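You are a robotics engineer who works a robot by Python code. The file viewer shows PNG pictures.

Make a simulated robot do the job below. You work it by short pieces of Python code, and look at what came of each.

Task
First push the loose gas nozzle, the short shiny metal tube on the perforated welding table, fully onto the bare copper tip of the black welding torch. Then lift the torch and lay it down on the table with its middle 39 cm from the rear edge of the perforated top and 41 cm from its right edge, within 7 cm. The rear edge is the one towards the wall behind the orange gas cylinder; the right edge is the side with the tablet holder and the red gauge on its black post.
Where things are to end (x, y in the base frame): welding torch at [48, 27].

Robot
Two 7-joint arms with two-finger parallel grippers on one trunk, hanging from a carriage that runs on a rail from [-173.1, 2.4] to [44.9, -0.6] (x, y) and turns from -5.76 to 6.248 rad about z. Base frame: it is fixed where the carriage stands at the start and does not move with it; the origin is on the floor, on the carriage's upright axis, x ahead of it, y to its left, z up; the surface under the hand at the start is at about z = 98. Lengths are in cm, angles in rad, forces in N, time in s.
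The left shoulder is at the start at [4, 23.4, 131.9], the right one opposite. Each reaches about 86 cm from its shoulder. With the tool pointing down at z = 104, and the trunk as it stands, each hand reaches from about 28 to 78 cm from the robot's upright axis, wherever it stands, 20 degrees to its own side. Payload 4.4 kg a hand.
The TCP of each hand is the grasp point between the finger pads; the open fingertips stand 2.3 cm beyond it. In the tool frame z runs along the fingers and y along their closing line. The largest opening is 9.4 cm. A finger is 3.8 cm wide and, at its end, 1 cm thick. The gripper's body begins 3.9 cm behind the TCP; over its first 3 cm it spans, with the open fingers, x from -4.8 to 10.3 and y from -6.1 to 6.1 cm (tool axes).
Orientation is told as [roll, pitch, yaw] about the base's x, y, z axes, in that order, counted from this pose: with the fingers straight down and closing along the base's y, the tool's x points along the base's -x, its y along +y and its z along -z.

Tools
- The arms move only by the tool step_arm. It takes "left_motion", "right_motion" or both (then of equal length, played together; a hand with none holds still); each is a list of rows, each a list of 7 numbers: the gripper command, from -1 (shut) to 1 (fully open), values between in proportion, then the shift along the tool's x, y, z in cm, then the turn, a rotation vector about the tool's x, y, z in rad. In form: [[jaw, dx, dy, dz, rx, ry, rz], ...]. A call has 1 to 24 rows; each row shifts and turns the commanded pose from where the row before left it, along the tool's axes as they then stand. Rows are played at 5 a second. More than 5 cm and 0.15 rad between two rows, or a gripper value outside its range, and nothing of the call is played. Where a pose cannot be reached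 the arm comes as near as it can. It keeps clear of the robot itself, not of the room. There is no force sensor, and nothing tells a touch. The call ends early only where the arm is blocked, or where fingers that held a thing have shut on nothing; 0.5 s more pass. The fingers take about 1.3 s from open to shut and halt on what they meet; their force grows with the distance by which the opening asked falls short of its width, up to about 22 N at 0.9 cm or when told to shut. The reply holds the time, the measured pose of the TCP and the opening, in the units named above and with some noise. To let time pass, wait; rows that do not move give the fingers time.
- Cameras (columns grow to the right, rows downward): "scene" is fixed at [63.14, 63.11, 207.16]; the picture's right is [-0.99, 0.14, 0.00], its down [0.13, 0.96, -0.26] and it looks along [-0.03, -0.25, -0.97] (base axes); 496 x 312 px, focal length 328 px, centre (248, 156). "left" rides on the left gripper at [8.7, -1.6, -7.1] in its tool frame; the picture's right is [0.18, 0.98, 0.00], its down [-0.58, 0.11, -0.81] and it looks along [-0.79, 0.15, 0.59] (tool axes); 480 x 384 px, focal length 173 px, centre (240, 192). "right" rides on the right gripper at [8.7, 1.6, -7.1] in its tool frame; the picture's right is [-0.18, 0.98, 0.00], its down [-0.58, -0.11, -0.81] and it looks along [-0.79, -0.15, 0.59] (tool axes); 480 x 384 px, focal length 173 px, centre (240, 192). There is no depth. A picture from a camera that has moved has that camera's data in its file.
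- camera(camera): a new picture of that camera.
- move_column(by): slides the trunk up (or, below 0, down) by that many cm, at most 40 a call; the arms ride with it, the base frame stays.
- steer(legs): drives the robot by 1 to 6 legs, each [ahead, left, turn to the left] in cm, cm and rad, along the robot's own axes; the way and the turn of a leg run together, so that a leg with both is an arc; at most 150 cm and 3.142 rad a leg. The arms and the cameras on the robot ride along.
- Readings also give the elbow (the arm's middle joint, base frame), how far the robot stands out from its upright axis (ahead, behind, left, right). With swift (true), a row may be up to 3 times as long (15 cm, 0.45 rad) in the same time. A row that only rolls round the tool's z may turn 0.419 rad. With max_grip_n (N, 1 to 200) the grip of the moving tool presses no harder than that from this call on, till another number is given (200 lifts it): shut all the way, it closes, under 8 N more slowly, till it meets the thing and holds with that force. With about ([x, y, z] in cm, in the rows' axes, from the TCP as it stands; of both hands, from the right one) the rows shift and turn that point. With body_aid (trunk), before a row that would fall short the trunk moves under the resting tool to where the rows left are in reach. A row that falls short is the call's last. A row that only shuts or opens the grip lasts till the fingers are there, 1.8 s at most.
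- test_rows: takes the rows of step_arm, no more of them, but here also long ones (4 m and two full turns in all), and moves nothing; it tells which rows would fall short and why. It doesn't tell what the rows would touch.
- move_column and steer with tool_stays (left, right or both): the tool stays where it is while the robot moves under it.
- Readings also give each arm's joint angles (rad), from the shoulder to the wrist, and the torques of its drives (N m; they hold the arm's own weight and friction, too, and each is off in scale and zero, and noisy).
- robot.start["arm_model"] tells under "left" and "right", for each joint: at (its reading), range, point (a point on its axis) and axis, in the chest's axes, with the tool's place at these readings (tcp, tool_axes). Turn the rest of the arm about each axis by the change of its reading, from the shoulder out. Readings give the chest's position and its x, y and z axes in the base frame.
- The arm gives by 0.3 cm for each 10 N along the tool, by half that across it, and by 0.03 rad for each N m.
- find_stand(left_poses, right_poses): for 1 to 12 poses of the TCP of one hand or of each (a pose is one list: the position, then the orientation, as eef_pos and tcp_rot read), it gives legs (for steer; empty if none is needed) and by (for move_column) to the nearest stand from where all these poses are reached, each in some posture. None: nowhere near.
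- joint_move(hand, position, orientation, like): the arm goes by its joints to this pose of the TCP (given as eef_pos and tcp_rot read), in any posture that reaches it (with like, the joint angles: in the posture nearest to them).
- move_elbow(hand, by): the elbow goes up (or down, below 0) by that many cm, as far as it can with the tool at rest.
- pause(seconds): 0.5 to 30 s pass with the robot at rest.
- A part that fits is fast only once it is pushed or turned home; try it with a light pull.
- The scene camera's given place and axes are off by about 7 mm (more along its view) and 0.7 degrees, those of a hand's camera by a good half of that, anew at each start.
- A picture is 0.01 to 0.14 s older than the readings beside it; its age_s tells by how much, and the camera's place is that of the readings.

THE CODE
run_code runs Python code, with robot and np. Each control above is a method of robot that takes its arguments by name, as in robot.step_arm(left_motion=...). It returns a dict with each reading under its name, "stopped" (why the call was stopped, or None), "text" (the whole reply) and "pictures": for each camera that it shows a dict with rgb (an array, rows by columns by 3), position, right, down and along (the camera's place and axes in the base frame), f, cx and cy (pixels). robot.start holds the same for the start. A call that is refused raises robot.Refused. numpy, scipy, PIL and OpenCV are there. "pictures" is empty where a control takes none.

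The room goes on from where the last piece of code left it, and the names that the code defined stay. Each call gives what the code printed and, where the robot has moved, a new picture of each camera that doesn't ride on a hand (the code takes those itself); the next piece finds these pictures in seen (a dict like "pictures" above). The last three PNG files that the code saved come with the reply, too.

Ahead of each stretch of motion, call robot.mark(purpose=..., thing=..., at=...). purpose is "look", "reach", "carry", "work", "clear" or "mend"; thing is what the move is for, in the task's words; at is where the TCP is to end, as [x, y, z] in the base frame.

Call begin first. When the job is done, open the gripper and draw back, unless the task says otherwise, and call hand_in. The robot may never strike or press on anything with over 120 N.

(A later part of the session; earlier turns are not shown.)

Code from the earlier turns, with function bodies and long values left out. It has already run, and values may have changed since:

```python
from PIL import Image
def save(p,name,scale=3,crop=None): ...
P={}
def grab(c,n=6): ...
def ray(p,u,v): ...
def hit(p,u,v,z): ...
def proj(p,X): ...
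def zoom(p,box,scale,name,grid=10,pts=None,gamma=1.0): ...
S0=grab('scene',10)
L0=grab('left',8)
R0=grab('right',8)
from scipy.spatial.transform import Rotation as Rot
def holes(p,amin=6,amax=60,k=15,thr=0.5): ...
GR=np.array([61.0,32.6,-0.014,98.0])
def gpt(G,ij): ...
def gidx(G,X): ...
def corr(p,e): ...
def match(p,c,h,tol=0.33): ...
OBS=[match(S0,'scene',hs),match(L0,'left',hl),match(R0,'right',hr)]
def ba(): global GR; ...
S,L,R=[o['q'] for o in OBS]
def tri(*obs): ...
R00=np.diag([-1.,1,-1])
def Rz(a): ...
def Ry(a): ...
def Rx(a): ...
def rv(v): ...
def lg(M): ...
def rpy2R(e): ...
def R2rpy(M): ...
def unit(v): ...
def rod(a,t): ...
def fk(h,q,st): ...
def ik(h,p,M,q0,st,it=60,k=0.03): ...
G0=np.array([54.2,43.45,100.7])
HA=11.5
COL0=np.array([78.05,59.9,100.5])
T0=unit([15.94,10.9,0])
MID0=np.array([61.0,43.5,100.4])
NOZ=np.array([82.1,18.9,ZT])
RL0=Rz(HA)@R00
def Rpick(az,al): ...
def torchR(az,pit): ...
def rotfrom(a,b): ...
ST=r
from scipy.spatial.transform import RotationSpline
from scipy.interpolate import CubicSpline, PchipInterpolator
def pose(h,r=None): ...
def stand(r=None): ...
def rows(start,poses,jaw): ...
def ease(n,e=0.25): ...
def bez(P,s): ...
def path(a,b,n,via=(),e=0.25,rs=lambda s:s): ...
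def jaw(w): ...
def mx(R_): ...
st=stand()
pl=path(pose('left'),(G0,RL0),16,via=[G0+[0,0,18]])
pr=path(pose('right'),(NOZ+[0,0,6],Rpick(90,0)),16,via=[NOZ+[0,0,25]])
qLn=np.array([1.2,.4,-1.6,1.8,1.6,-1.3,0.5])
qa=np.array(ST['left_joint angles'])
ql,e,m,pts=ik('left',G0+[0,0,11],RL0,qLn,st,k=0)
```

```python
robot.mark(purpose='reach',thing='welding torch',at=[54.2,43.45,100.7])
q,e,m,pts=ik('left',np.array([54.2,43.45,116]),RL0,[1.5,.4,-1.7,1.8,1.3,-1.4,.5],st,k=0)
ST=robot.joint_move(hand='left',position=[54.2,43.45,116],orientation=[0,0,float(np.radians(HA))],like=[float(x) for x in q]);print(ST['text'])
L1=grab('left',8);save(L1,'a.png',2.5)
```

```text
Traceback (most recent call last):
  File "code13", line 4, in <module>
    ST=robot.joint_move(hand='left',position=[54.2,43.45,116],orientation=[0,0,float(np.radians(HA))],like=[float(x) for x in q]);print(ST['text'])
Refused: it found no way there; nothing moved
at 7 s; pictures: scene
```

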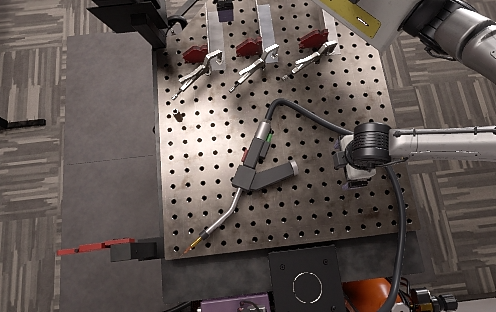

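```python
def segd(T,a,b):
    d=b-a;s=np.clip((T-a)@d/(d@d),0,1);return np.linalg.norm(T-(a+s[:,None]*d),axis=1).max()
for tg in [(54.2,43.45,117),(54.2,43.45,122),(48,46,120),(40,50,122)]:
  tg=np.array(tg,float)
  for q1,q3 in [(1.6,-1.8),(2,-2.2),(2.3,-2.5)]:
    q,e,m,pts=ik('left',tg,RL0,[q1,.4,q3,1.8,1.6,-1.2,.5],st,k=0)
    T=np.array([fk('left',qa+(q-qa)*s,st)[0] for s in np.linspace(0,1,31)])
    print(tg,q,round(e,2),round(m,2),pts[3],'len',np.linalg.norm(np.diff(T,axis=0),axis=1).sum().round(1),'sw',segd(T,T[0],tg).round(1),'sink',(tg[2]-T[:,2].min()).round(1))
```

```text
[ 54.2   43.45 117.  ] [ 1.69  0.57 -1.86  1.75  1.63 -1.33  0.67] 0.0 0.67 [ 24.58  55.1  140.72] len 63.2 sw 19.6 sink 4.1
[ 54.2   43.45 117.  ] [ 1.88  0.49 -2.14  1.75  1.79 -1.12  0.64] 0.0 0.43 [ 26.12  53.36 146.73] len 63.0 sw 18.6 sink 4.0
[ 54.2   43.45 117.  ] [ 1.99  0.41 -2.3   1.75  1.91 -0.99  0.6 ] 0.0 0.26 [ 27.43  51.55 150.16] len 64.2 sw 17.9 sink 4.0
[ 54.2   43.45 122.  ] [ 1.76  0.57 -1.82  1.76  1.7  -1.4   0.66] 0.0 0.6 [ 24.02  55.02 143.23] len 61.7 sw 18.9 sink 5.8
[ 54.2   43.45 122.  ] [ 1.97  0.5  -2.11  1.76  1.87 -1.19  0.62] 0.0 0.46 [ 25.02  53.01 149.46] len 61.4 sw 17.9 sink 5.8
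[ 54.2   43.45 122.  ] [ 2.08  0.43 -2.28  1.76  1.99 -1.06  0.56] 0.0 0.29 [ 26.03  51.02 153.  ] len 62.5 sw 17.3 sink 5.8
[ 48.  46. 120.] [ 1.75  0.75 -1.86  1.92  1.64 -1.38  0.65] 0.0 0.6 [ 17.81  57.01 142.3 ] len 54.4 sw 18.7 sink 3.8
[ 48.  46. 120.] [ 1.99  0.66 -2.18  1.92  1.78 -1.15  0.61] 0.0 0.39 [ 19.25  55.28 148.75] len 55.0 sw 17.8 sink 4.0
[ 48.  46. 120.] [ 2.11  0.58 -2.36  1.92  1.89 -1.01  0.57] 0.0 0.2 [ 20.73  53.34 152.71] len 57.0 sw 17.1 sink 4.1
[ 40.  50. 122.] [ 1.82  1.   -1.87  2.05  1.65 -1.43  0.54] 0.0 0.46 [  8.5   57.69 142.53] len 46.2 sw 19.1 sink 3.1
[ 40.  50. 122.] [ 2.11  0.9  -2.26  2.05  1.76 -1.21  0.51] 0.0 0.31 [  9.79  56.31 149.05] len 48.0 sw 18.4 sink 4.0
[ 40.  50. 122.] [ 2.26  0.8  -2.47  2.05  1.86 -1.06  0.47] 0.0 0.09 [ 11.4   54.63 153.38] len 50.8 sw 17.6 sink 4.5
at 7 s; pictures: none, as the robot has not moved
```

```python
robot.mark(purpose='reach',thing='welding torch',at=[54.2,43.45,100.7])
ST=robot.joint_move(hand='left',position=[54.2,43.45,116.5],orientation=[0,0,float(np.radians(HA))],like=[1.85,0.5,-2.1,1.75,1.77,-1.14,0.64]);print(ST['text'])
L1=grab('left',8);save(L1,'a.png',2.5)
```

```text
Traceback (most recent call last):
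  File "code15", line 3, in <module>
    ST=robot.joint_move(hand='left',position=[54.2,43.45,116.5],orientation=[0,0,float(np.radians(HA))],like=[1.85,0.5,-2.1,1.75,1.77,-1.14,0.64]);print(ST['text'])
Refused: it found no way there; nothing moved
at 7 s; pictures: scene
```

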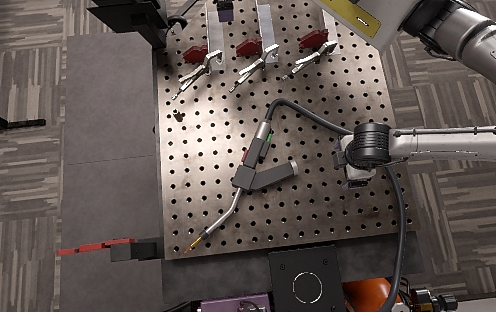

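```python
a=pose('left')
def spl(pts,Rs,n,e=0.2):
    pts=np.array(pts,float);d=np.linalg.norm(np.diff(pts,axis=0),axis=1)
    w=np.array([np.linalg.norm(lg(A.T@B)) for A,B in zip(Rs,Rs[1:])])
    t=np.r_[0,np.cumsum(np.hypot(d,25*w))];t/=t[-1]
    c=CubicSpline(t,pts,bc_type='natural');rs=RotationSpline(t,Rot.from_matrix(np.array(Rs)))
    return [(c(s),rs(min(s,1)).as_matrix()) for s in ease(n,e)]
for v in [(33,53,116),(29,56,116),(26,58,116),(23,60,116),(26,58,121),(22,61,121),(30,60,115),(34,64,114),(38,66,114),(28,64,114)]:
    pl=spl([a[0],v,(54.2,43.45,113)],[a[1],Rz(5)@R00,RL0],22)+[(G0,RL0)]
    print(v,robot.test_rows(left_motion=rows(a,pl,1))['text'][:170])
```

```text
(33, 53, 116) left hand would fall short: row 18, 19, 20, 21, 22, 23 (row 18: joint 1, 2 at its end (1 is at the shoulder); short by 1.6 cm and 0.0 rad; another posture of the arm reac
(29, 56, 116) left hand would fall short: row 19, 20, 21, 22, 23 (row 19: joint 1, 2 at its end (1 is at the shoulder); short by 3.1 cm and 0.0 rad; another posture of the arm reaches 
(26, 58, 116) left hand would fall short: row 19, 20, 21, 22, 23 (row 19: joint 1, 2 at its end (1 is at the shoulder); short by 2.0 cm and 0.0 rad; another posture of the arm reaches 
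(23, 60, 116) left hand would fall short: row 19, 20, 21, 22, 23 (row 19: joint 1, 2 at its end (1 is at the shoulder); short by 1.2 cm and 0.0 rad; another posture of the arm reaches 
(26, 58, 121) left hand would fall short: row 19, 20, 21, 22, 23 (row 19: joint 1, 2 at its end (1 is at the shoulder); short by 1.3 cm and 0.0 rad; another posture of the arm reaches 
(22, 61, 121) left hand would fall short: row 20, 21, 22, 23 (row 20: joint 1, 2 at its end (1 is at the shoulder); short by 3.7 cm and 0.0 rad; another posture of the arm reaches the 
(30, 60, 115) left hand would fall short: row 19, 20, 21, 22, 23 (row 19: joint 1, 2 at its end (1 is at the shoulder); short by 3.3 cm and 0.0 rad; another posture of the arm reaches 
(34, 64, 114) left hand would fall short: row 18, 19, 20, 21, 22, 23 (row 18: joint 1, 2 at its end (1 is at the shoulder); short by 1.3 cm and 0.0 rad; another posture of the arm reac
(38, 66, 114) left hand would fall short: row 18, 19, 20, 21, 22, 23 (row 18: joint 1, 2 at its end (1 is at the shoulder); short by 3.7 cm and 0.017 rad; another posture of the arm re
(28, 64, 114) left hand would fall short: row 19, 20, 21, 22, 23 (row 19: joint 1, 2 at its end (1 is at the shoulder); short by 2.8 cm and 0.0 rad; another posture of the arm reaches
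at 7 s; pictures: scene
```

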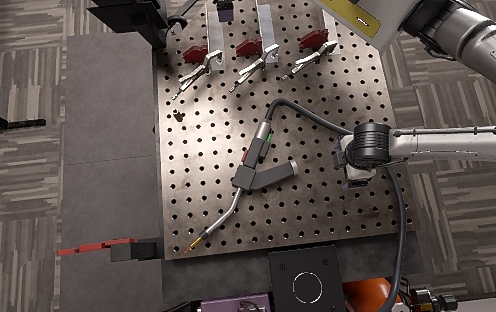

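```python
robot.mark(purpose='reach',thing='welding torch',at=[54.2,43.45,100.7])
done=False
for tg in [(54.2,43.45,112),(50,45.5,113),(46,48,114),(42,51,115),(38,54,116),(33,57,117),(28,60,118)]:
  tg=np.array(tg,float)
  for q1,q3 in [(1.6,-1.8),(2.1,-2.3)]:
    q,e,m,pts=ik('left',tg,RL0,[q1,.4,q3,1.8,1.6,-1.2,.5],st,k=0)
    T=np.array([fk('left',qa+(q-qa)*s,st)[0] for s in np.linspace(0,1,31)])
    print(tg,q,round(e,2),round(m,2),'sw',segd(T,T[0],tg).round(1),'minz',T[:,2].min().round(1))
    try:
        ST=robot.joint_move(hand='left',position=[float(x) for x in tg],orientation=[0,0,float(np.radians(HA))],like=[float(x) for x in q]);done=True;break
    except robot.Refused as ex: print('  ',ex)
  if done: break
print(ST['text'])
L1=grab('left',8);save(L1,'a.png',2.5)
```

```text
[ 54.2   43.45 112.  ] [ 1.61  0.55 -1.9   1.72  1.56 -1.26  0.68] 0.0 0.67 sw 20.7 minz 109.1
   it found no way there; nothing moved
[ 54.2   43.45 112.  ] [ 1.83  0.44 -2.23  1.72  1.76 -1.01  0.66] 0.0 0.34 sw 19.4 minz 109.2
   it found no way there; nothing moved
[ 50.   45.5 113. ] [ 1.64  0.67 -1.91  1.83  1.55 -1.27  0.66] 0.0 0.65 sw 20.2 minz 110.7
   it found no way there; nothing moved
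[ 50.   45.5 113. ] [ 1.89  0.56 -2.27  1.83  1.73 -1.01  0.64] 0.0 0.3 sw 18.9 minz 110.5
   it found no way there; nothing moved
[ 46.  48. 114.] [ 1.67  0.8  -1.92  1.91  1.54 -1.29  0.61] 0.0 0.6 sw 20.1 minz 112.0
time_s: 12.7
left_eef_pos: [46.0, 47.99, 114.08]
left_tcp_rot: [-0.002, 0.003, 0.201]
left_gripper_width: 9.42
left_joint angles: [1.616, 0.81, -1.852, 1.902, 1.522, -1.328, 0.6]
left_joint torques: [19.05, -0.44, 8.43, 0.3, -0.06, -0.02, -0.03]
left_elbow: [15.82, 57.72, 138.28]
right_eef_pos: [61.88, 1.36, 133.82]
right_tcp_rot: [0.001, -0.003, -0.003]
right_gripper_width: 9.41
right_joint angles: [1.724, 1.072, -1.271, 2.443, -1.187, 1.787, -1.021]
right_joint torques: [12.62, 0.13, 9.2, -2.53, 0.09, 0.14, -0.01]
right_elbow: [75.91, -27.0, 141.88]
trunk travel left (down, up): [-51.5, 25.5]
robot x, y, heading: [21.94, -0.68, 0.694]
stands out: [54.5, 9.4, 56.0, 62.0]
chest position: [22.29, -0.3, 137.83]
chest axes: [[0.7691, 0.6392, 0.0], [-0.6392, 0.7691, 0.0], [0.0, 0.0001, 1.0]]
at 13 s; pictures: scene, a.png
```

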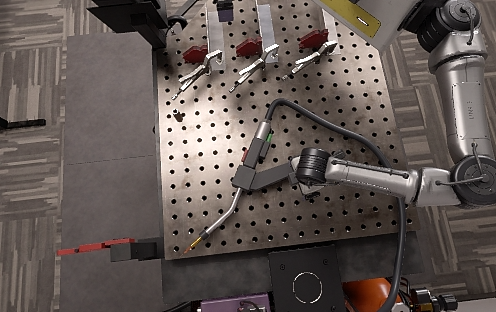

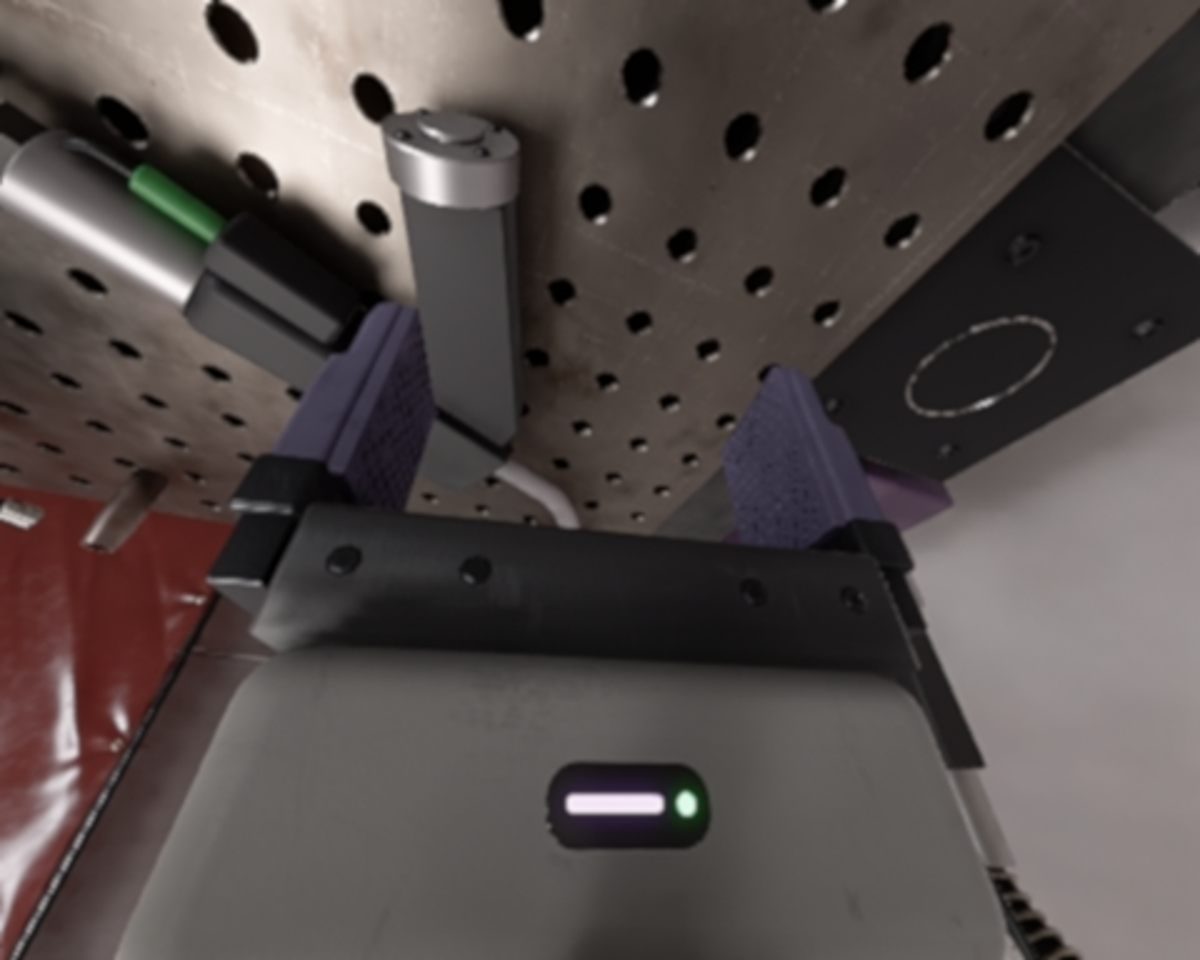

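```python
h=holes(L1,12,500,41);OBS.append(match(L1,'left',h,0.2));ba()
S,L,R,L1c=[o['q'] for o in OBS]
zoom(L1,(20,175,80,230),16,'a.png',gamma=.8,pts=proj(L1c,[NOZ+[0,0,z] for z in [0,5,6,7,8]]))
zoom(L1,(130,35,240,215),6,'b.png',gamma=.6)
S1=grab('scene',10)
d=np.abs(S1['rgbf']-S0['rgbf']*S1['rgbf'][:,:150].mean()/S0['rgbf'][:,:150].mean()).max(2)
Image.fromarray(np.clip(d*4,0,255).astype(np.uint8)).resize((992,624)).save('c.png')
```

```text
scene 161 0.12
left 47 0.2
right 42 0.24
left 31 0.32
[61.   32.69 -0.01 97.82] [0.22 0.19 0.   0.21] {'scene': array([ 0.01,  0.39,  1.63, -0.01, -0.01, -0.01]), 'left': array([ 0.12,  0.19, -0.21,  0.  , -0.  , -0.  ]), 'right': array([-0.1 , -0.01, -0.03,  0.  ,  0.  ,  0.  ])}
at 13 s; pictures: a.png, b.png, c.png
```

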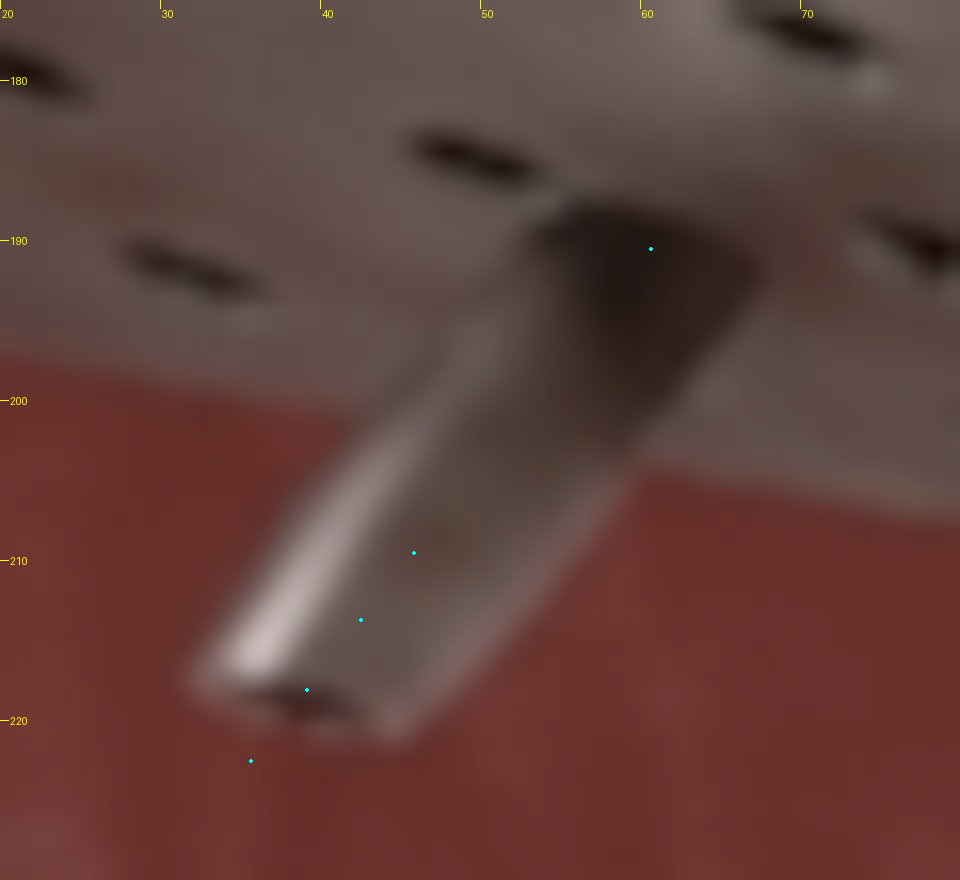

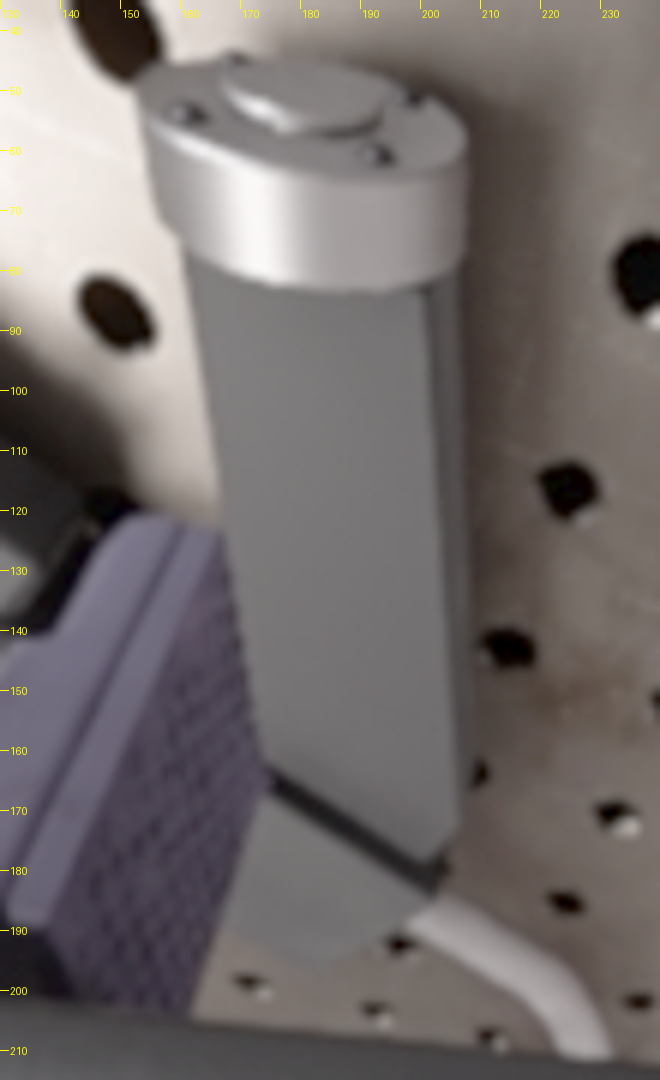

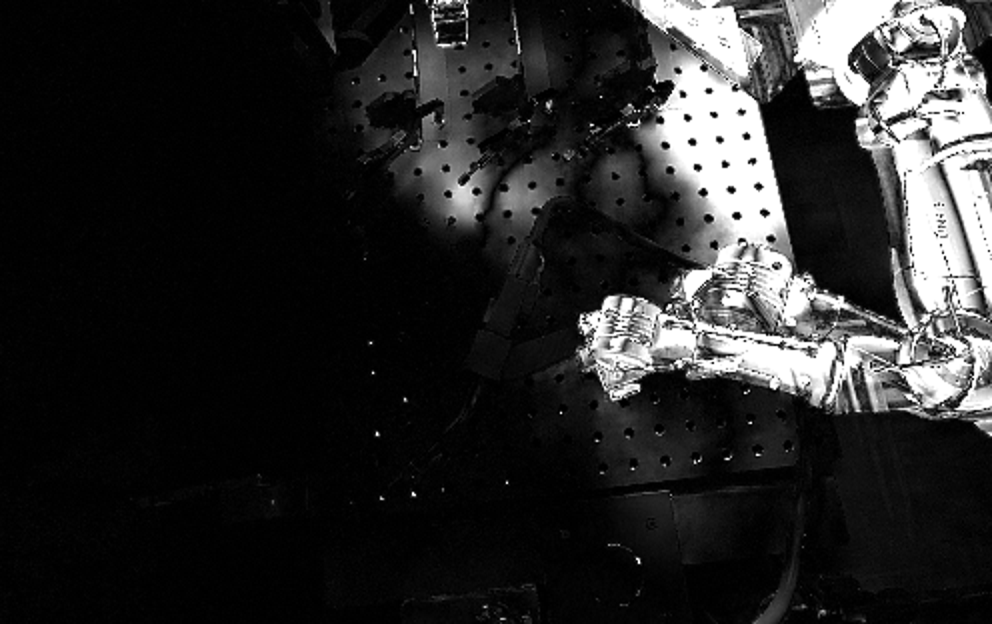

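```python
print('noz top',*tri((S,175.2,111.2),(L1c,38.5,218.8)))
print('cap',*tri((S,295.5,167),(L,198.7,96.7),(L1c,180,52.5)))
print('apex',*tri((S,256,173),(L,199.3,154.5),(L1c,174.5,162)))
print('h corner',*tri((S,255.5,188.8),(L,221.5,160),(L1c,206,172.5)))
print('boxC',*tri((S,248.7,189.5),(L,220.5,168.5),(L1c,202.3,184.3)))
print('boxD',*tri((S,232,183),(L,210,180),(L1c,184,197)))
print('bend',*tri((S,231.8,211),(L,236,180.3),(L1c,221.5,199)))
for z in [101.5,102]:
    print([hit(L1c,*a,z) for a in [(160.5,77),(174,162),(200,83),(206,172)]])
```

```text
noz top [ 82.12  18.84 105.01] [0.02, 0.02]
cap [ 45.17  41.54 100.25] [0.01, 0.13, 0.14]
apex [ 58.39  42.25 102.16] [0.02, 0.3, 0.3]
h corner [ 59.22  47.45 102.  ] [0.18, 0.13, 0.05]
boxC [ 61.43  47.47 102.86] [0.12, 0.12, 0.02]
boxD [ 66.4   44.94 103.  ] [0.3, 0.15, 0.19]
bend [ 67.71  52.84 100.65] [0.29, 0.19, 0.21]
[array([ 47.55,  40.  , 101.5 ]), array([ 59.3 ,  42.36, 101.5 ]), array([ 46.59,  43.85, 101.5 ]), array([ 59.65,  47.53, 101.5 ])]
[array([ 47.31,  40.13, 102.  ]), array([ 58.77,  42.43, 102.  ]), array([ 46.37,  43.88, 102.  ]), array([ 59.1 ,  47.47, 102.  ])]
at 13 s; pictures: none, as the robot has not moved
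```

```python
ZT=GR[3];NOZ=np.array([82.12,18.85,ZT]);HA=13.4;RL0=Rz(HA)@R00;G0=np.array([54.73,43.9,100.65])
a=pose('left');b=pose('right');n=15
pl=path(a,(G0+[0,0,6],RL0),n,via=[G0+[0,0,11]]);pr=path(b,(NOZ+[0,0,13.5],Rpick(90,0)),n,via=[NOZ+[0,0,26]])
rl=rows(a,pl,np.linspace(1,jaw(6.0),n));rr=rows(b,pr,np.linspace(1,jaw(4.6),n))
for k in range(8,n): rl[k][0]=jaw(6.0);rr[k][0]=jaw(4.6)
print(mx(rl),mx(rr));t=robot.test_rows(left_motion=rl,right_motion=rr)['text'];print(t)
if 'every row' in t:
    robot.mark(purpose='reach',thing='gas nozzle and welding torch',at=[82.1,18.85,103.0])
    ST=robot.step_arm(left_motion=rl,right_motion=rr);print(ST['text'])
    L2=grab('left',8);R2=grab('right',8);save(L2,'a.png',2.5);save(R2,'b.png',2.5)
```

```text
(np.float64(1.38), np.float64(0.003)) (np.float64(3.97), np.float64(0.127))
every row is in reach
time_s: 16.8
left_eef_pos: [54.69, 43.97, 107.47]
left_tcp_rot: [0.003, -0.005, 0.228]
left_gripper_width: 6.0
left_joint angles: [1.492, 0.536, -1.857, 1.653, 1.468, -1.25, 0.679]
left_joint torques: [20.85, 1.03, 9.08, 0.34, 0.0, 0.03, 0.03]
left_elbow: [25.75, 54.24, 134.07]
right_eef_pos: [82.17, 19.14, 114.29]
right_tcp_rot: [0.005, 0.008, -1.424]
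right_gripper_width: 4.6
right_joint angles: [1.463, 0.707, -1.606, 1.532, -1.653, 1.454, -0.192]
right_joint torques: [24.33, 3.78, 12.2, 0.69, 0.05, 0.18, -0.03]
right_elbow: [77.65, -13.22, 134.39]
left joints allow a turn about the tool's z of: [3.665, -2.269]
right joints allow a turn about the tool's z of: [3.142, -2.793]
trunk travel left (down, up): [-51.4, 25.6]
robot x, y, heading: [21.95, -0.68, 0.694]
stands out: [67.1, 9.4, 47.7, 52.5]
chest position: [22.23, -0.27, 137.74]
chest axes: [[0.7689, 0.6394, -0.0002], [-0.6394, 0.7689, 0.0004], [0.0004, -0.0002, 1.0]]
stopped in row 15 (right hand): the arm was blocked; the commanded pose is now the measured one
at 17 s; pictures: scene, a.png, b.png
```

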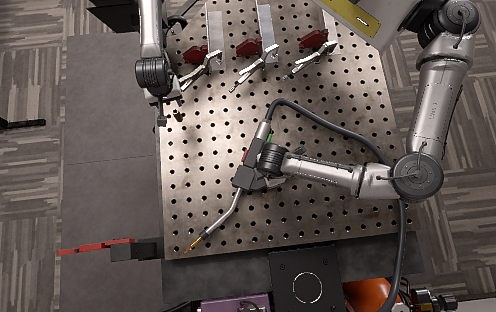

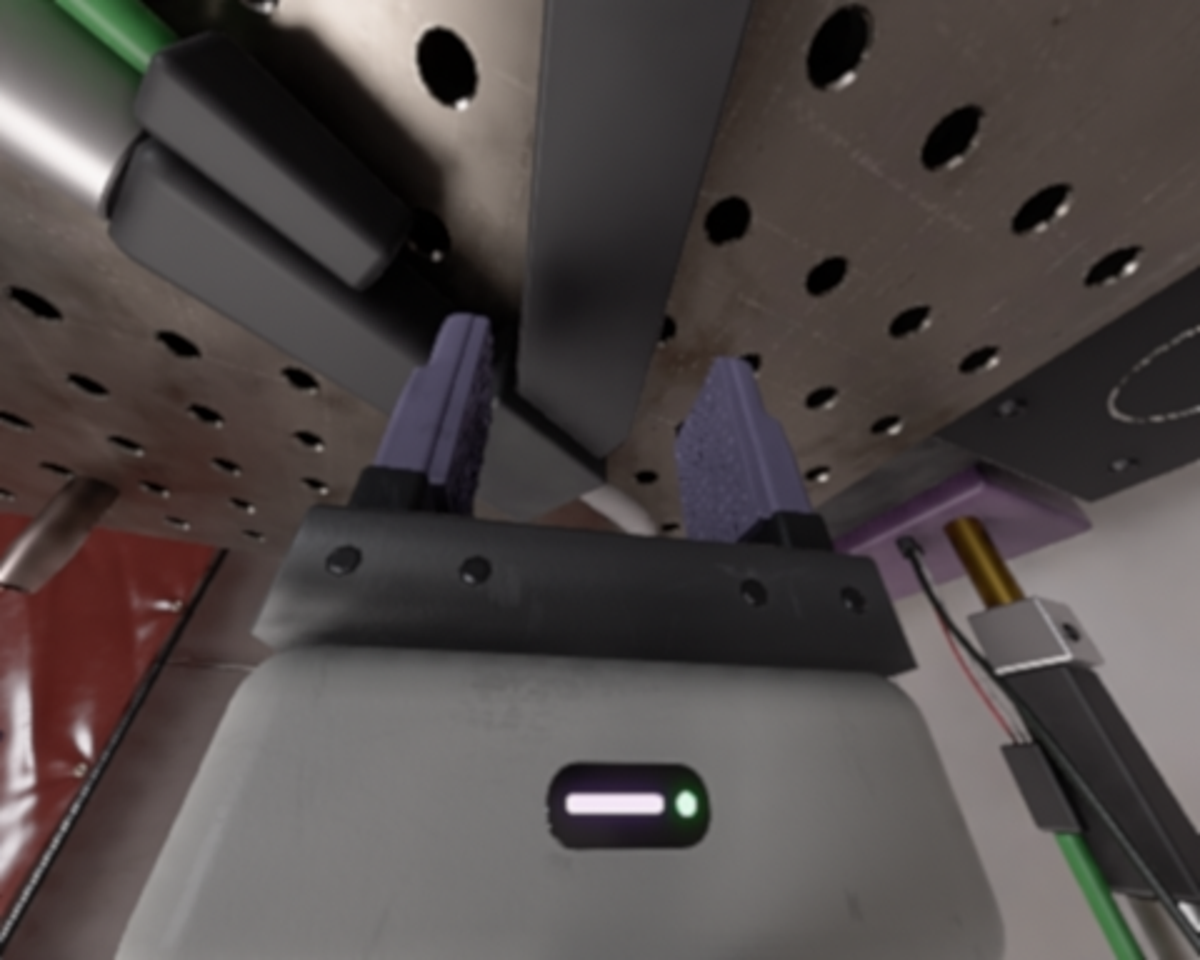

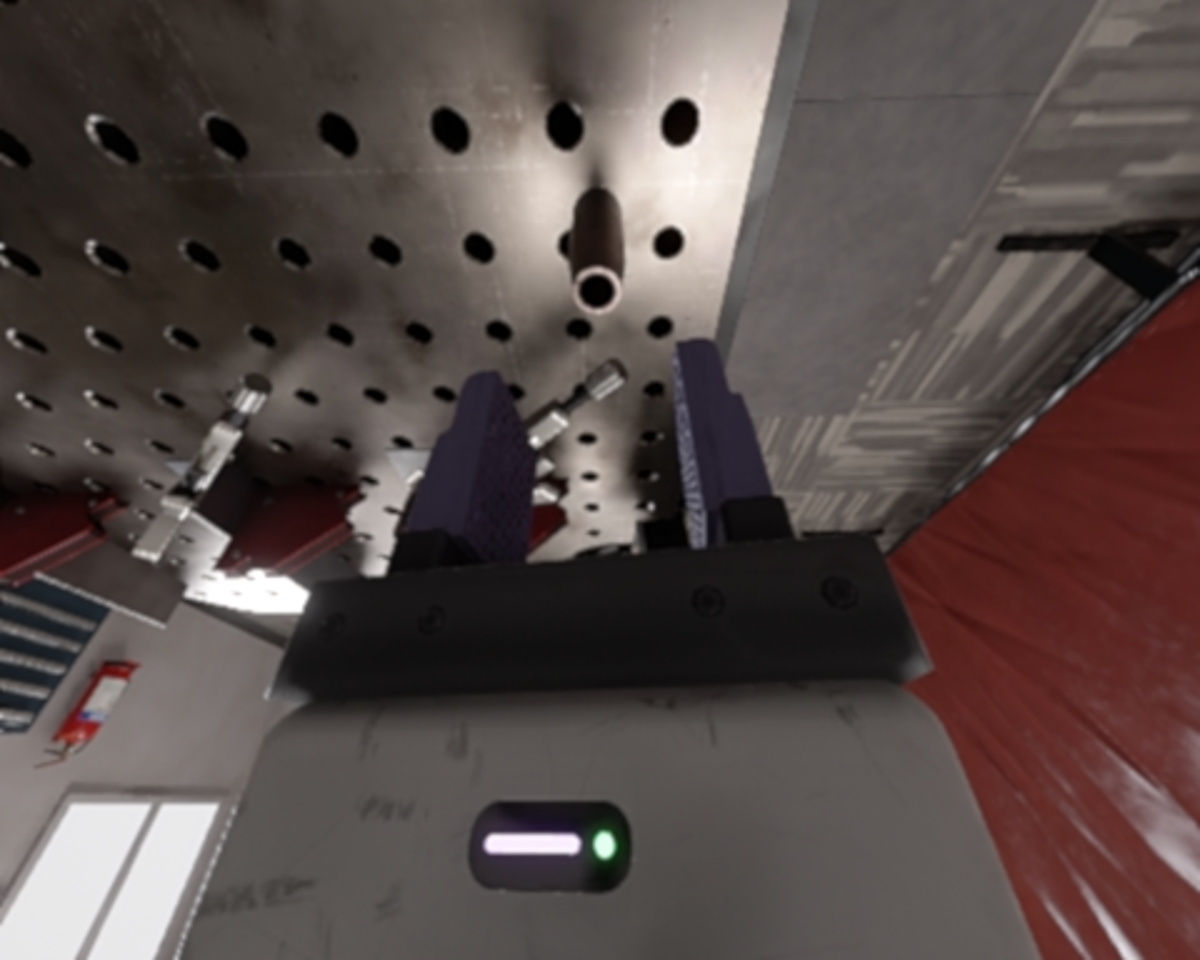

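```python
S2=grab('scene',10)
zoom(S2,(70,0,230,130),7,'a.png',gamma=.6)
zoom(L0,(0,170,70,384),5,'b.png',gamma=.5,grid=10)
zoom(R0,(120,190,270,384),5,'c.png',gamma=.5,grid=10)
print('plate corner',*tri((S,87,8),(L,34,288.5)),*tri((S,116.5,33),(L,51.5,225)))
print('post top',*tri((S,146,24),(R,237.5,214),(L,21,252)))
def hity(p,u,v,y): o,d=ray(p,u,v);return o+d*(y-o[1])/d[1]
for uv in [(20,303),(3,306),(0,330),(0,286)]: print(uv,hity(L,*uv,-16),hity(L,*uv,-20))
st=stand();q=np.array(ST['right_joint angles']);p,M,pts,ax=fk('right',q,st);print(p,pts,ax)
q2,e,m,pts=ik('right',NOZ+[0,0,13.5],Rpick(90,0),q,st,k=0);print(q2,pts)
```

```text
plate corner [100.28  -5.63 127.16] [0.06, 0.06] [100.04 -12.5  106.19] [0.03, 0.03]
post top [ 86.06  -3.41 120.89] [0.33, 1.04, 0.8]
(20, 303) [112.68 -16.   130.3 ] [118.08 -20.   130.01]
(3, 306) [107.14 -16.   131.47] [112.19 -20.   131.25]
(0, 330) [111.68 -16.   137.65] [117.01 -20.   137.83]
(0, 286) [101.63 -16.   126.53] [106.33 -20.   125.99]
[ 82.33  19.08 114.4 ] [[ 35.63 -10.12 137.74]
 [ 40.29 -15.74 137.74]
 [ 51.49 -15.91 136.82]
 [ 77.63 -13.22 134.35]
 [ 81.24  -3.05 132.99]
 [ 82.25  18.93 130.6 ]
 [ 82.28  18.98 125.1 ]] [[ 0.64 -0.77  0.  ]
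 [-0.08 -0.07 -0.99]
 [ 1.   -0.02 -0.08]
 [ 0.08  0.1   0.99]
 [ 0.05  0.99 -0.11]
 [-1.    0.05 -0.  ]
 [ 0.    0.01 -1.  ]]
[ 1.42  0.7  -1.62  1.52 -1.68  1.42 -0.05] [[ 35.63 -10.12 137.74]
 [ 40.29 -15.74 137.74]
 [ 51.45 -15.86 136.42]
 [ 77.46 -13.08 132.89]
 [ 81.07  -3.   130.94]
 [ 82.11  18.84 127.52]
 [ 82.12  18.84 122.02]]
at 17 s; pictures: a.png, b.png, c.png
```

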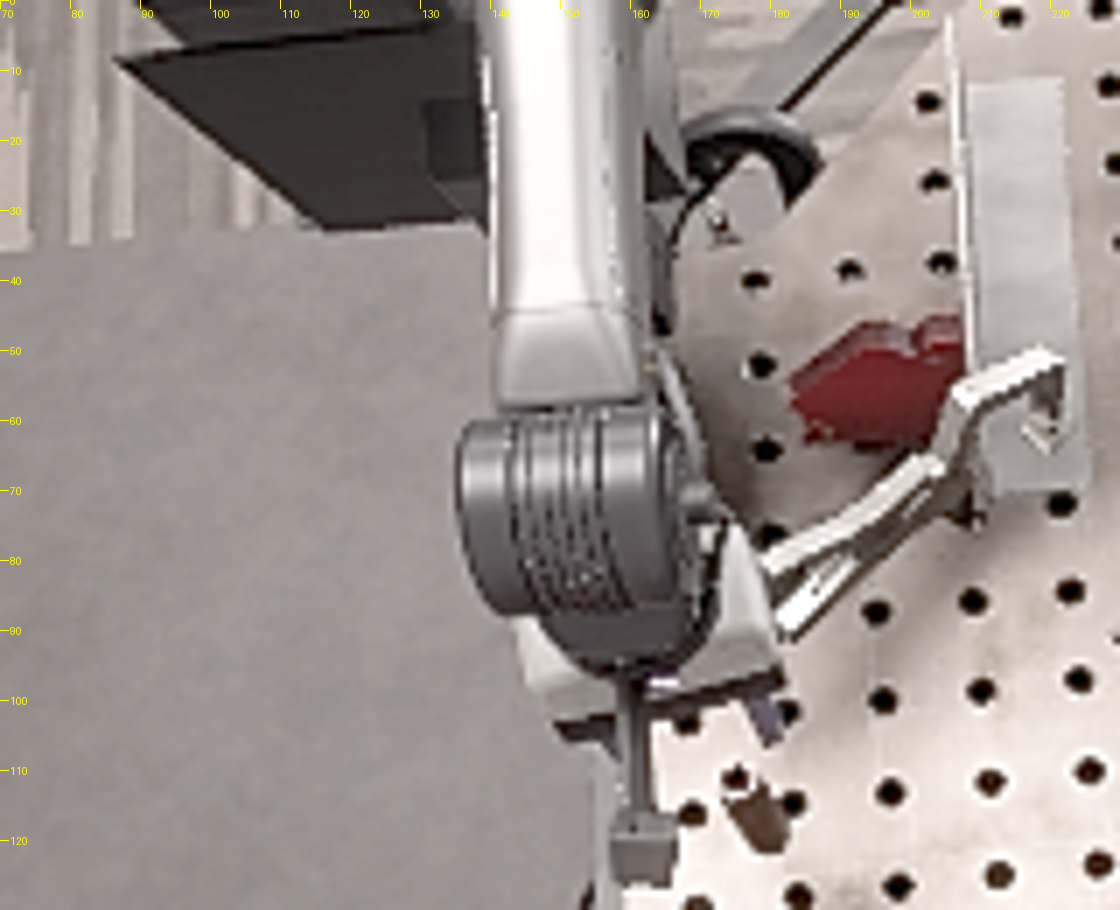

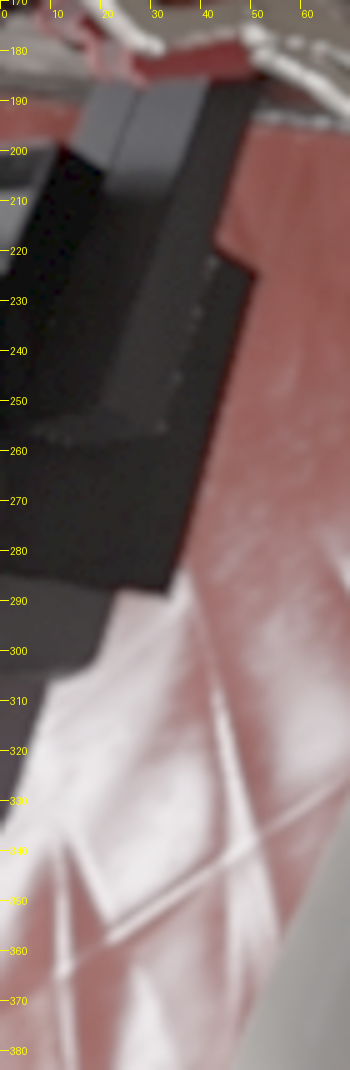

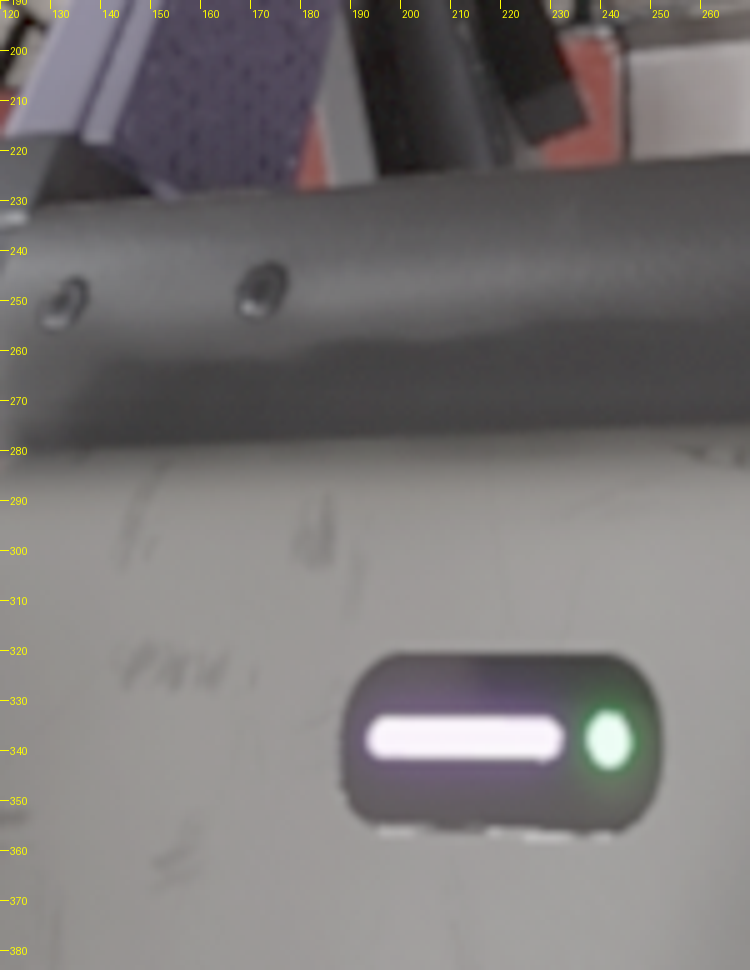

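```python
BOX=[(np.array([81,-20,98.]),np.array([101,-5,132.])),(np.array([85,-12,98.]),np.array([91,-2,122.]))]
def clear(pts):
    best=1e9
    for a,b,r in [(pts[1],pts[3],6.5),(pts[3],pts[3],8),(pts[3],pts[4],5.5),(pts[4],pts[5],4.5),(pts[5],pts[6],6)]:
        X=a+np.linspace(0,1,15)[:,None]*(b-a)
        for lo,hi in BOX: best=min(best,np.linalg.norm(np.maximum(0,np.maximum(lo-X,X-hi)),axis=1).min()-r)
    return round(best,1)
def track(h,q,poses,st):
    out=[]
    for p,M in poses:
        q,e,m,pts=ik(h,p,M,q,st,it=8,k=0);out.append((clear(pts),e,m))
    o=np.array(out);return q,pts,dict(clr=o[:,0].min(),end=o[-1,0],err=o[:,1].max().round(2),mar=o[:,2].min().round(2))
q0=np.array(ST['right_joint angles']);b=pose('right');print('now',clear(fk('right',q0,st)[2]))
for dz in [12,16,20]:
    q=q0
    for z in np.linspace(0,dz,8):
        s2=(st[0],st[1],st[2],st[3]+z);q,e,m,pts=ik('right',*b,q,s2,it=8,k=0)
    print('dz',dz,pts[3],clear(pts))
    g=(NOZ+[0,0,5.2],Rpick(90,0));qg,pts,i=track('right',q,path(b,g,6),s2);print(' grasp',pts[3],i)
    ql,e,m,pts=ik('left',G0,RL0,ST['left_joint angles'],s2,k=0);print(' L',ql,round(e,2))
    for az,pit,gp in [(-20,25,(43,37,112)),(-25,25,(44,40,112)),(-25,35,(46,39,114)),(-30,25,(44,42,112))]:
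        D=torchR(az,pit);gp=np.array(gp,float);M=rotfrom(np.array([0,0,-1.]),-D@T0)@Rpick(90,0)
        pre=(gp+D@(COL0+16*T0-G0),M);home=(gp+D@(COL0+5*T0-G0),M)
        q,pts,i=track('right',qg,path(g,pre,14,via=[g[0]+[0,0,15]]),s2);print('  ',az,pit,'pre',pre[0],pts[3],q,i)
        q,pts,i=track('right',q,path(pre,home,6),s2);print('          home',pts[3],i, 'L',ik('left',gp,D@RL0,ql,s2,k=0)[0])
```

```text
now -4.2
dz 12 [ 76.5  -11.61 140.58] 0.3
 grasp [ 74.    -8.83 134.63] {'clr': np.float64(-2.1), 'end': np.float64(-1.2), 'err': np.float64(0.0), 'mar': np.float64(0.76)}
 L [ 1.19  0.38 -1.94  1.27  1.34 -0.99  0.57] 0.0
   -20 25 pre [ 80.78  23.27 130.58] [ 75.74  -8.42 139.65] [ 1.23  0.55 -1.22  0.95 -0.77  1.71 -0.46] {'clr': np.float64(-3.4), 'end': np.float64(1.3), 'err': np.float64(0.0), 'mar': np.float64(0.3)}
          home [ 74.62  -9.13 135.96] {'clr': np.float64(-1.0), 'end': np.float64(-1.0), 'err': np.float64(0.0), 'mar': np.float64(0.32)} L [ 1.4   0.82 -2.13  2.12  0.78 -0.7   0.24]
   -25 25 pre [ 80.44  23.03 130.58] [ 75.97 -10.6  139.11] [ 1.2   0.6  -1.2   1.05 -0.77  1.61 -0.48] {'clr': np.float64(-3.6), 'end': np.float64(0.6), 'err': np.float64(0.0), 'mar': np.float64(0.4)}
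          home [ 74.64  -9.96 135.64] {'clr': np.float64(-1.6), 'end': np.float64(-1.5), 'err': np.float64(0.0), 'mar': np.float64(0.43)} L [ 1.43  0.83 -2.13  2.03  0.99 -0.62 -0.04]
   -25 35 pre [ 78.96  23.65 139.28] [ 77.22 -11.35 144.37] [ 1.37  0.65 -1.22  1.23 -0.85  1.58 -0.26] {'clr': np.float64(-3.2), 'end': np.float64(4.9), 'err': np.float64(0.0), 'mar': np.float64(0.43)}
          home [ 76.32 -10.17 140.63] {'clr': np.float64(1.8), 'end': np.float64(1.8), 'err': np.float64(0.0), 'mar': np.float64(0.45)} L [ 1.44  0.84 -2.12  2.05  0.88 -0.47  0.05]
   -30 25 pre [ 78.82  21.92 130.58] [ 76.1  -14.26 138.44] [ 1.15  0.7  -1.18  1.23 -0.77  1.46 -0.47] {'clr': np.float64(-3.9), 'end': np.float64(-0.1), 'err': np.float64(0.0), 'mar': np.float64(0.55)}
          home [ 74.75 -12.03 135.21] {'clr': np.float64(-2.4), 'end': np.float64(-2.2), 'err': np.float64(0.0), 'mar': np.float64(0.57)} L [ 1.46  0.85 -2.14  1.98  1.16 -0.57 -0.3 ]
dz 16 [ 75.82 -10.74 142.57] 1.7
 grasp [ 72.53  -7.3  136.36] {'clr': np.float64(-0.5), 'end': np.float64(0.3), 'err': np.float64(0.0), 'mar': np.float64(0.82)}
 L [ 1.12  0.33 -1.95  1.14  1.34 -0.93  0.51] 0.0
   -20 25 pre [ 80.78  23.27 130.58] [ 75.    -7.59 141.84] [ 1.18  0.52 -1.22  0.88 -0.81  1.71 -0.53] {'clr': np.float64(-1.7), 'end': np.float64(3.2), 'err': np.float64(0.0), 'mar': np.float64(0.29)}
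          home [ 73.66  -8.5  138.04] {'clr': np.float64(0.7), 'end': np.float64(0.7), 'err': np.float64(0.0), 'mar': np.float64(0.32)} L [ 1.33  0.77 -2.16  2.04  0.7  -0.64  0.28]
   -25 25 pre [ 80.44  23.03 130.58] [ 75.26  -9.9  141.28] [ 1.15  0.57 -1.2   0.99 -0.81  1.61 -0.55] {'clr': np.float64(-2.0), 'end': np.float64(2.2), 'err': np.float64(0.0), 'mar': np.float64(0.4)}
          home [ 73.69  -9.36 137.72] {'clr': np.float64(0.1), 'end': np.float64(0.1), 'err': np.float64(0.0), 'mar': np.float64(0.43)} L [ 1.37  0.78 -2.17  1.95  0.91 -0.55  0.  ]
   -25 35 pre [ 78.96  23.65 139.28] [ 76.89 -11.41 146.39] [ 1.3   0.64 -1.23  1.22 -0.88  1.56 -0.31] {'clr': np.float64(-1.6), 'end': np.float64(7.0), 'err': np.float64(0.0), 'mar': np.float64(0.45)}
          home [ 75.73 -10.09 142.59] {'clr': np.float64(3.8), 'end': np.float64(3.8), 'err': np.float64(0.0), 'mar': np.float64(0.48)} L [ 1.37  0.8  -2.15  1.97  0.76 -0.4   0.12]
   -30 25 pre [ 78.82  21.92 130.58] [ 75.44 -13.73 140.58] [ 1.1   0.67 -1.18  1.18 -0.8   1.46 -0.54] {'clr': np.float64(-2.3), 'end': np.float64(1.3), 'err': np.float64(0.0), 'mar': np.float64(0.55)}
          home [ 73.8  -11.54 137.26] {'clr': np.float64(-0.9), 'end': np.float64(-0.8), 'err': np.float64(0.0), 'mar': np.float64(0.57)} L [ 1.4   0.8  -2.19  1.89  1.1  -0.49 -0.27]
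dz 20 [ 74.93  -9.68 144.48] 3.2
 grasp [ 70.49  -5.3  137.96] {'clr': np.float64(1.4), 'end': np.float64(2.5), 'err': np.float64(0.0), 'mar': np.float64(0.79)}
 L [ 1.04  0.26 -1.94  0.98  1.36 -0.88  0.43] 0.0
   -20 25 pre [ 80.78  23.27 130.58] [ 74.02  -6.32 144.1 ] [ 1.14  0.47 -1.21  0.78 -0.86  1.73 -0.62] {'clr': np.float64(0.1), 'end': np.float64(5.0), 'err': np.float64(0.0), 'mar': np.float64(0.28)}
          home [ 72.48  -7.56 140.15] {'clr': np.float64(2.5), 'end': np.float64(2.5), 'err': np.float64(0.0), 'mar': np.float64(0.31)} L [ 1.25  0.73 -2.17  1.94  0.63 -0.59  0.32]
   -25 25 pre [ 80.44  23.03 130.58] [ 74.37  -8.84 143.48] [ 1.1   0.53 -1.19  0.9  -0.84  1.61 -0.62] {'clr': np.float64(-0.2), 'end': np.float64(3.8), 'err': np.float64(0.0), 'mar': np.float64(0.39)}
          home [ 72.52  -8.49 139.83] {'clr': np.float64(1.8), 'end': np.float64(1.9), 'err': np.float64(0.0), 'mar': np.float64(0.42)} L [ 1.3   0.74 -2.19  1.85  0.84 -0.48  0.04]
   -25 35 pre [ 78.96  23.65 139.28] [ 76.42 -11.26 148.41] [ 1.24  0.63 -1.23  1.19 -0.91  1.53 -0.37] {'clr': np.float64(0.1), 'end': np.float64(9.0), 'err': np.float64(0.0), 'mar': np.float64(0.47)}
          home [ 74.98  -9.83 144.54] {'clr': np.float64(5.9), 'end': np.float64(5.9), 'err': np.float64(0.0), 'mar': np.float64(0.5)} L [ 1.29  0.76 -2.15  1.87  0.68 -0.35  0.17]
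   -30 25 pre [ 78.82  21.92 130.58] [ 74.62 -12.93 142.71] [ 1.04  0.63 -1.17  1.11 -0.83  1.46 -0.61] {'clr': np.float64(-0.6), 'end': np.float64(2.7), 'err': np.float64(0.0), 'mar': np.float64(0.55)}
          home [ 72.67 -10.82 139.31] {'clr': np.float64(0.6), 'end': np.float64(0.8), 'err': np.float64(0.0), 'mar': np.float64(0.57)} L [ 1.34  0.74 -2.22  1.8   1.05 -0.42 -0.24]
at 17 s; pictures: none, as the robot has not moved
```

```python
robot.mark(purpose='mend',thing='gas nozzle',at=[82.1,18.85,114.3])
ST=robot.move_column(by=15,tool_stays='both');print(ST['text'])
if not ST['stopped']:
    ST=robot.move_elbow(hand='right',by=9);print(ST['text'])
st=stand();print(clear(fk('right',np.array(ST['right_joint angles']),st)[2]))
```

```text
time_s: 19.7
left_eef_pos: [54.83, 43.89, 107.39]
left_tcp_rot: [0.003, -0.005, 0.228]
left_gripper_width: 6.0
left_joint angles: [1.255, 0.424, -1.932, 1.382, 1.339, -1.042, 0.611]
left_joint torques: [21.27, 1.43, 7.41, 0.93, 0.03, -0.06, -0.02]
left_elbow: [27.5, 51.27, 140.53]
right_eef_pos: [82.18, 19.1, 114.25]
right_tcp_rot: [0.005, 0.008, -1.424]
right_gripper_width: 4.6
right_joint angles: [1.248, 0.621, -1.681, 1.347, -1.775, 1.216, -0.246]
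right_joint torques: [23.72, 4.09, 11.06, 1.76, 0.21, 0.23, 0.06]
right_elbow: [76.03, -10.86, 142.14]
trunk travel left (down, up): [-66.4, 10.6]
robot x, y, heading: [21.94, -0.68, 0.694]
stands out: [67.1, 9.4, 44.3, 50.1]
chest position: [22.1, -0.29, 152.66]
chest axes: [[0.7691, 0.6392, 0.0], [-0.6392, 0.7691, 0.0], [0.0, 0.0, 1.0]]
time_s: 21.2
left_eef_pos: [54.76, 44.05, 107.55]
left_tcp_rot: [0.004, -0.006, 0.228]
left_gripper_width: 6.0
left_joint angles: [1.26, 0.428, -1.932, 1.391, 1.34, -1.047, 0.613]
left_joint torques: [20.2, -0.1, 7.82, 1.42, 0.02, 0.09, 0.04]
left_elbow: [27.56, 51.61, 140.23]
right_eef_pos: [82.27, 19.17, 114.43]
right_tcp_rot: [0.008, 0.01, -1.425]
right_gripper_width: 4.6
right_joint angles: [1.583, 0.501, -2.286, 1.353, -1.379, 0.874, -0.243]
right_joint torques: [24.5, 1.41, 9.72, -1.46, 0.16, 0.24, -0.07]
right_elbow: [76.67, -6.18, 150.57]
trunk travel left (down, up): [-66.4, 10.6]
robot x, y, heading: [21.94, -0.68, 0.694]
stands out: [67.1, 9.4, 44.5, 47.8]
chest position: [22.27, -0.17, 152.42]
chest axes: [[0.7691, 0.6391, 0.0001], [-0.6391, 0.7691, 0.0], [-0.0001, 0.0, 1.0]]
9.0
at 21 s; pictures: scene
```

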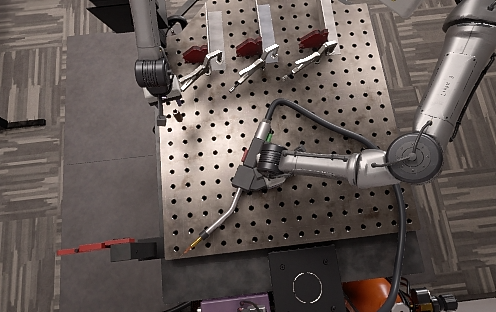

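```python
L3=grab('left',10);R3=grab('right',10)
hr=holes(R3,12,500,41);hl=holes(L3,20,900,61)
OBS.append(match(R3,'right',hr[hr[:,1]<170],0.2));OBS.append(match(L3,'left',hl[hl[:,1]<185],0.2));ba()
S,L,R,L1c,R3c,L3c=[o['q'] for o in OBS]
# camera mounts in tool frame
MT={}
for h,p in [('left',L3),('right',R3)]:
    pp,M=pose(h);A=np.array([p['right'],p['down'],p['along']]).T
    print(h,M.T@(p['position']-pp),(M.T@A).T.round(4).tolist())
    p0,M0=pose(h,robot.start);p=P[h];A=np.array([p['right'],p['down'],p['along']]).T
    print(h,M0.T@(p['position']-p0),(M0.T@A).T.round(4).tolist())
print([robot.camera(camera='right')['pictures']['right']['position'] for i in range(4)])
def circ(c,ax,r,n=24):
    ax=unit(ax);u=unit(np.cross(ax,[0.3,0.2,1] if abs(ax[2])<.9 else [1,0,0]));v=np.cross(ax,u);t=np.linspace(0,2*np.pi,n,endpoint=False)
    return c+r*(np.cos(t)[:,None]*u+np.sin(t)[:,None]*v)
Z=np.array([0,0,1.])
zoom(R3,(205,60,275,135),14,'a.png',gamma=.6,pts=proj(R3c,np.r_[circ(NOZ,Z,1.2),circ(NOZ+7.2*Z,Z,1.0)]))
fp=np.array([[x,s*y,z] for x in [-1.9,0,1.9] for s in [-1,1] for y,z in [(3,2.3),(4,2.3),(3,-1.4),(4.6,-1.4)]])
zoom(L3,(100,0,340,220),5,'b.png',gamma=.5,pts=proj(L3c,G0+fp@RL0.T))
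print([hit(L3c,*a,101.9) for a in [(219,2),(208,156),(300,2),(251,174)]])
```

```text
scene 161 0.12
left 47 0.19
right 42 0.22
left 31 0.31
right 25 0.2
left 15 0.38
[60.83 32.73 -0.01 97.81] [0.09 0.07 0.   0.21] {'scene': array([ 0.17,  0.41,  1.64, -0.01, -0.01, -0.01]), 'left': array([ 0.21,  0.14, -0.3 ,  0.01, -0.  , -0.  ]), 'right': array([-0.04, -0.04, -0.12,  0.01,  0.  ,  0.  ])}
left [ 8.6  -1.52 -7.12] [[0.1862, 0.9825, 0.0006], [-0.581, 0.1107, -0.8064], [-0.7923, 0.1498, 0.5914]]
left [ 8.51 -1.47 -7.18] [[0.1839, 0.9829, 0.0002], [-0.5816, 0.109, -0.8061], [-0.7924, 0.1481, 0.5918]]
right [ 8.67  1.47 -7.  ] [[-0.1853, 0.9827, 0.0018], [-0.5819, -0.1082, -0.8061], [-0.7919, -0.1504, 0.5918]]
right [ 8.95  1.82 -7.03] [[-0.1858, 0.9826, -0.0009], [-0.5797, -0.1103, -0.8074], [-0.7933, -0.1494, 0.5901]]
[array([ 82.42,  27.88, 121.53]), array([ 82.42,  27.88, 121.53]), array([ 82.42,  27.88, 121.53]), array([ 82.42,  27.88, 121.53])]
[array([ 48.18,  40.29, 101.9 ]), array([ 58.5 ,  42.52, 101.9 ]), array([ 46.52,  44.08, 101.9 ]), array([ 59.16,  47.63, 101.9 ])]
at 21 s; pictures: a.png, b.png
```

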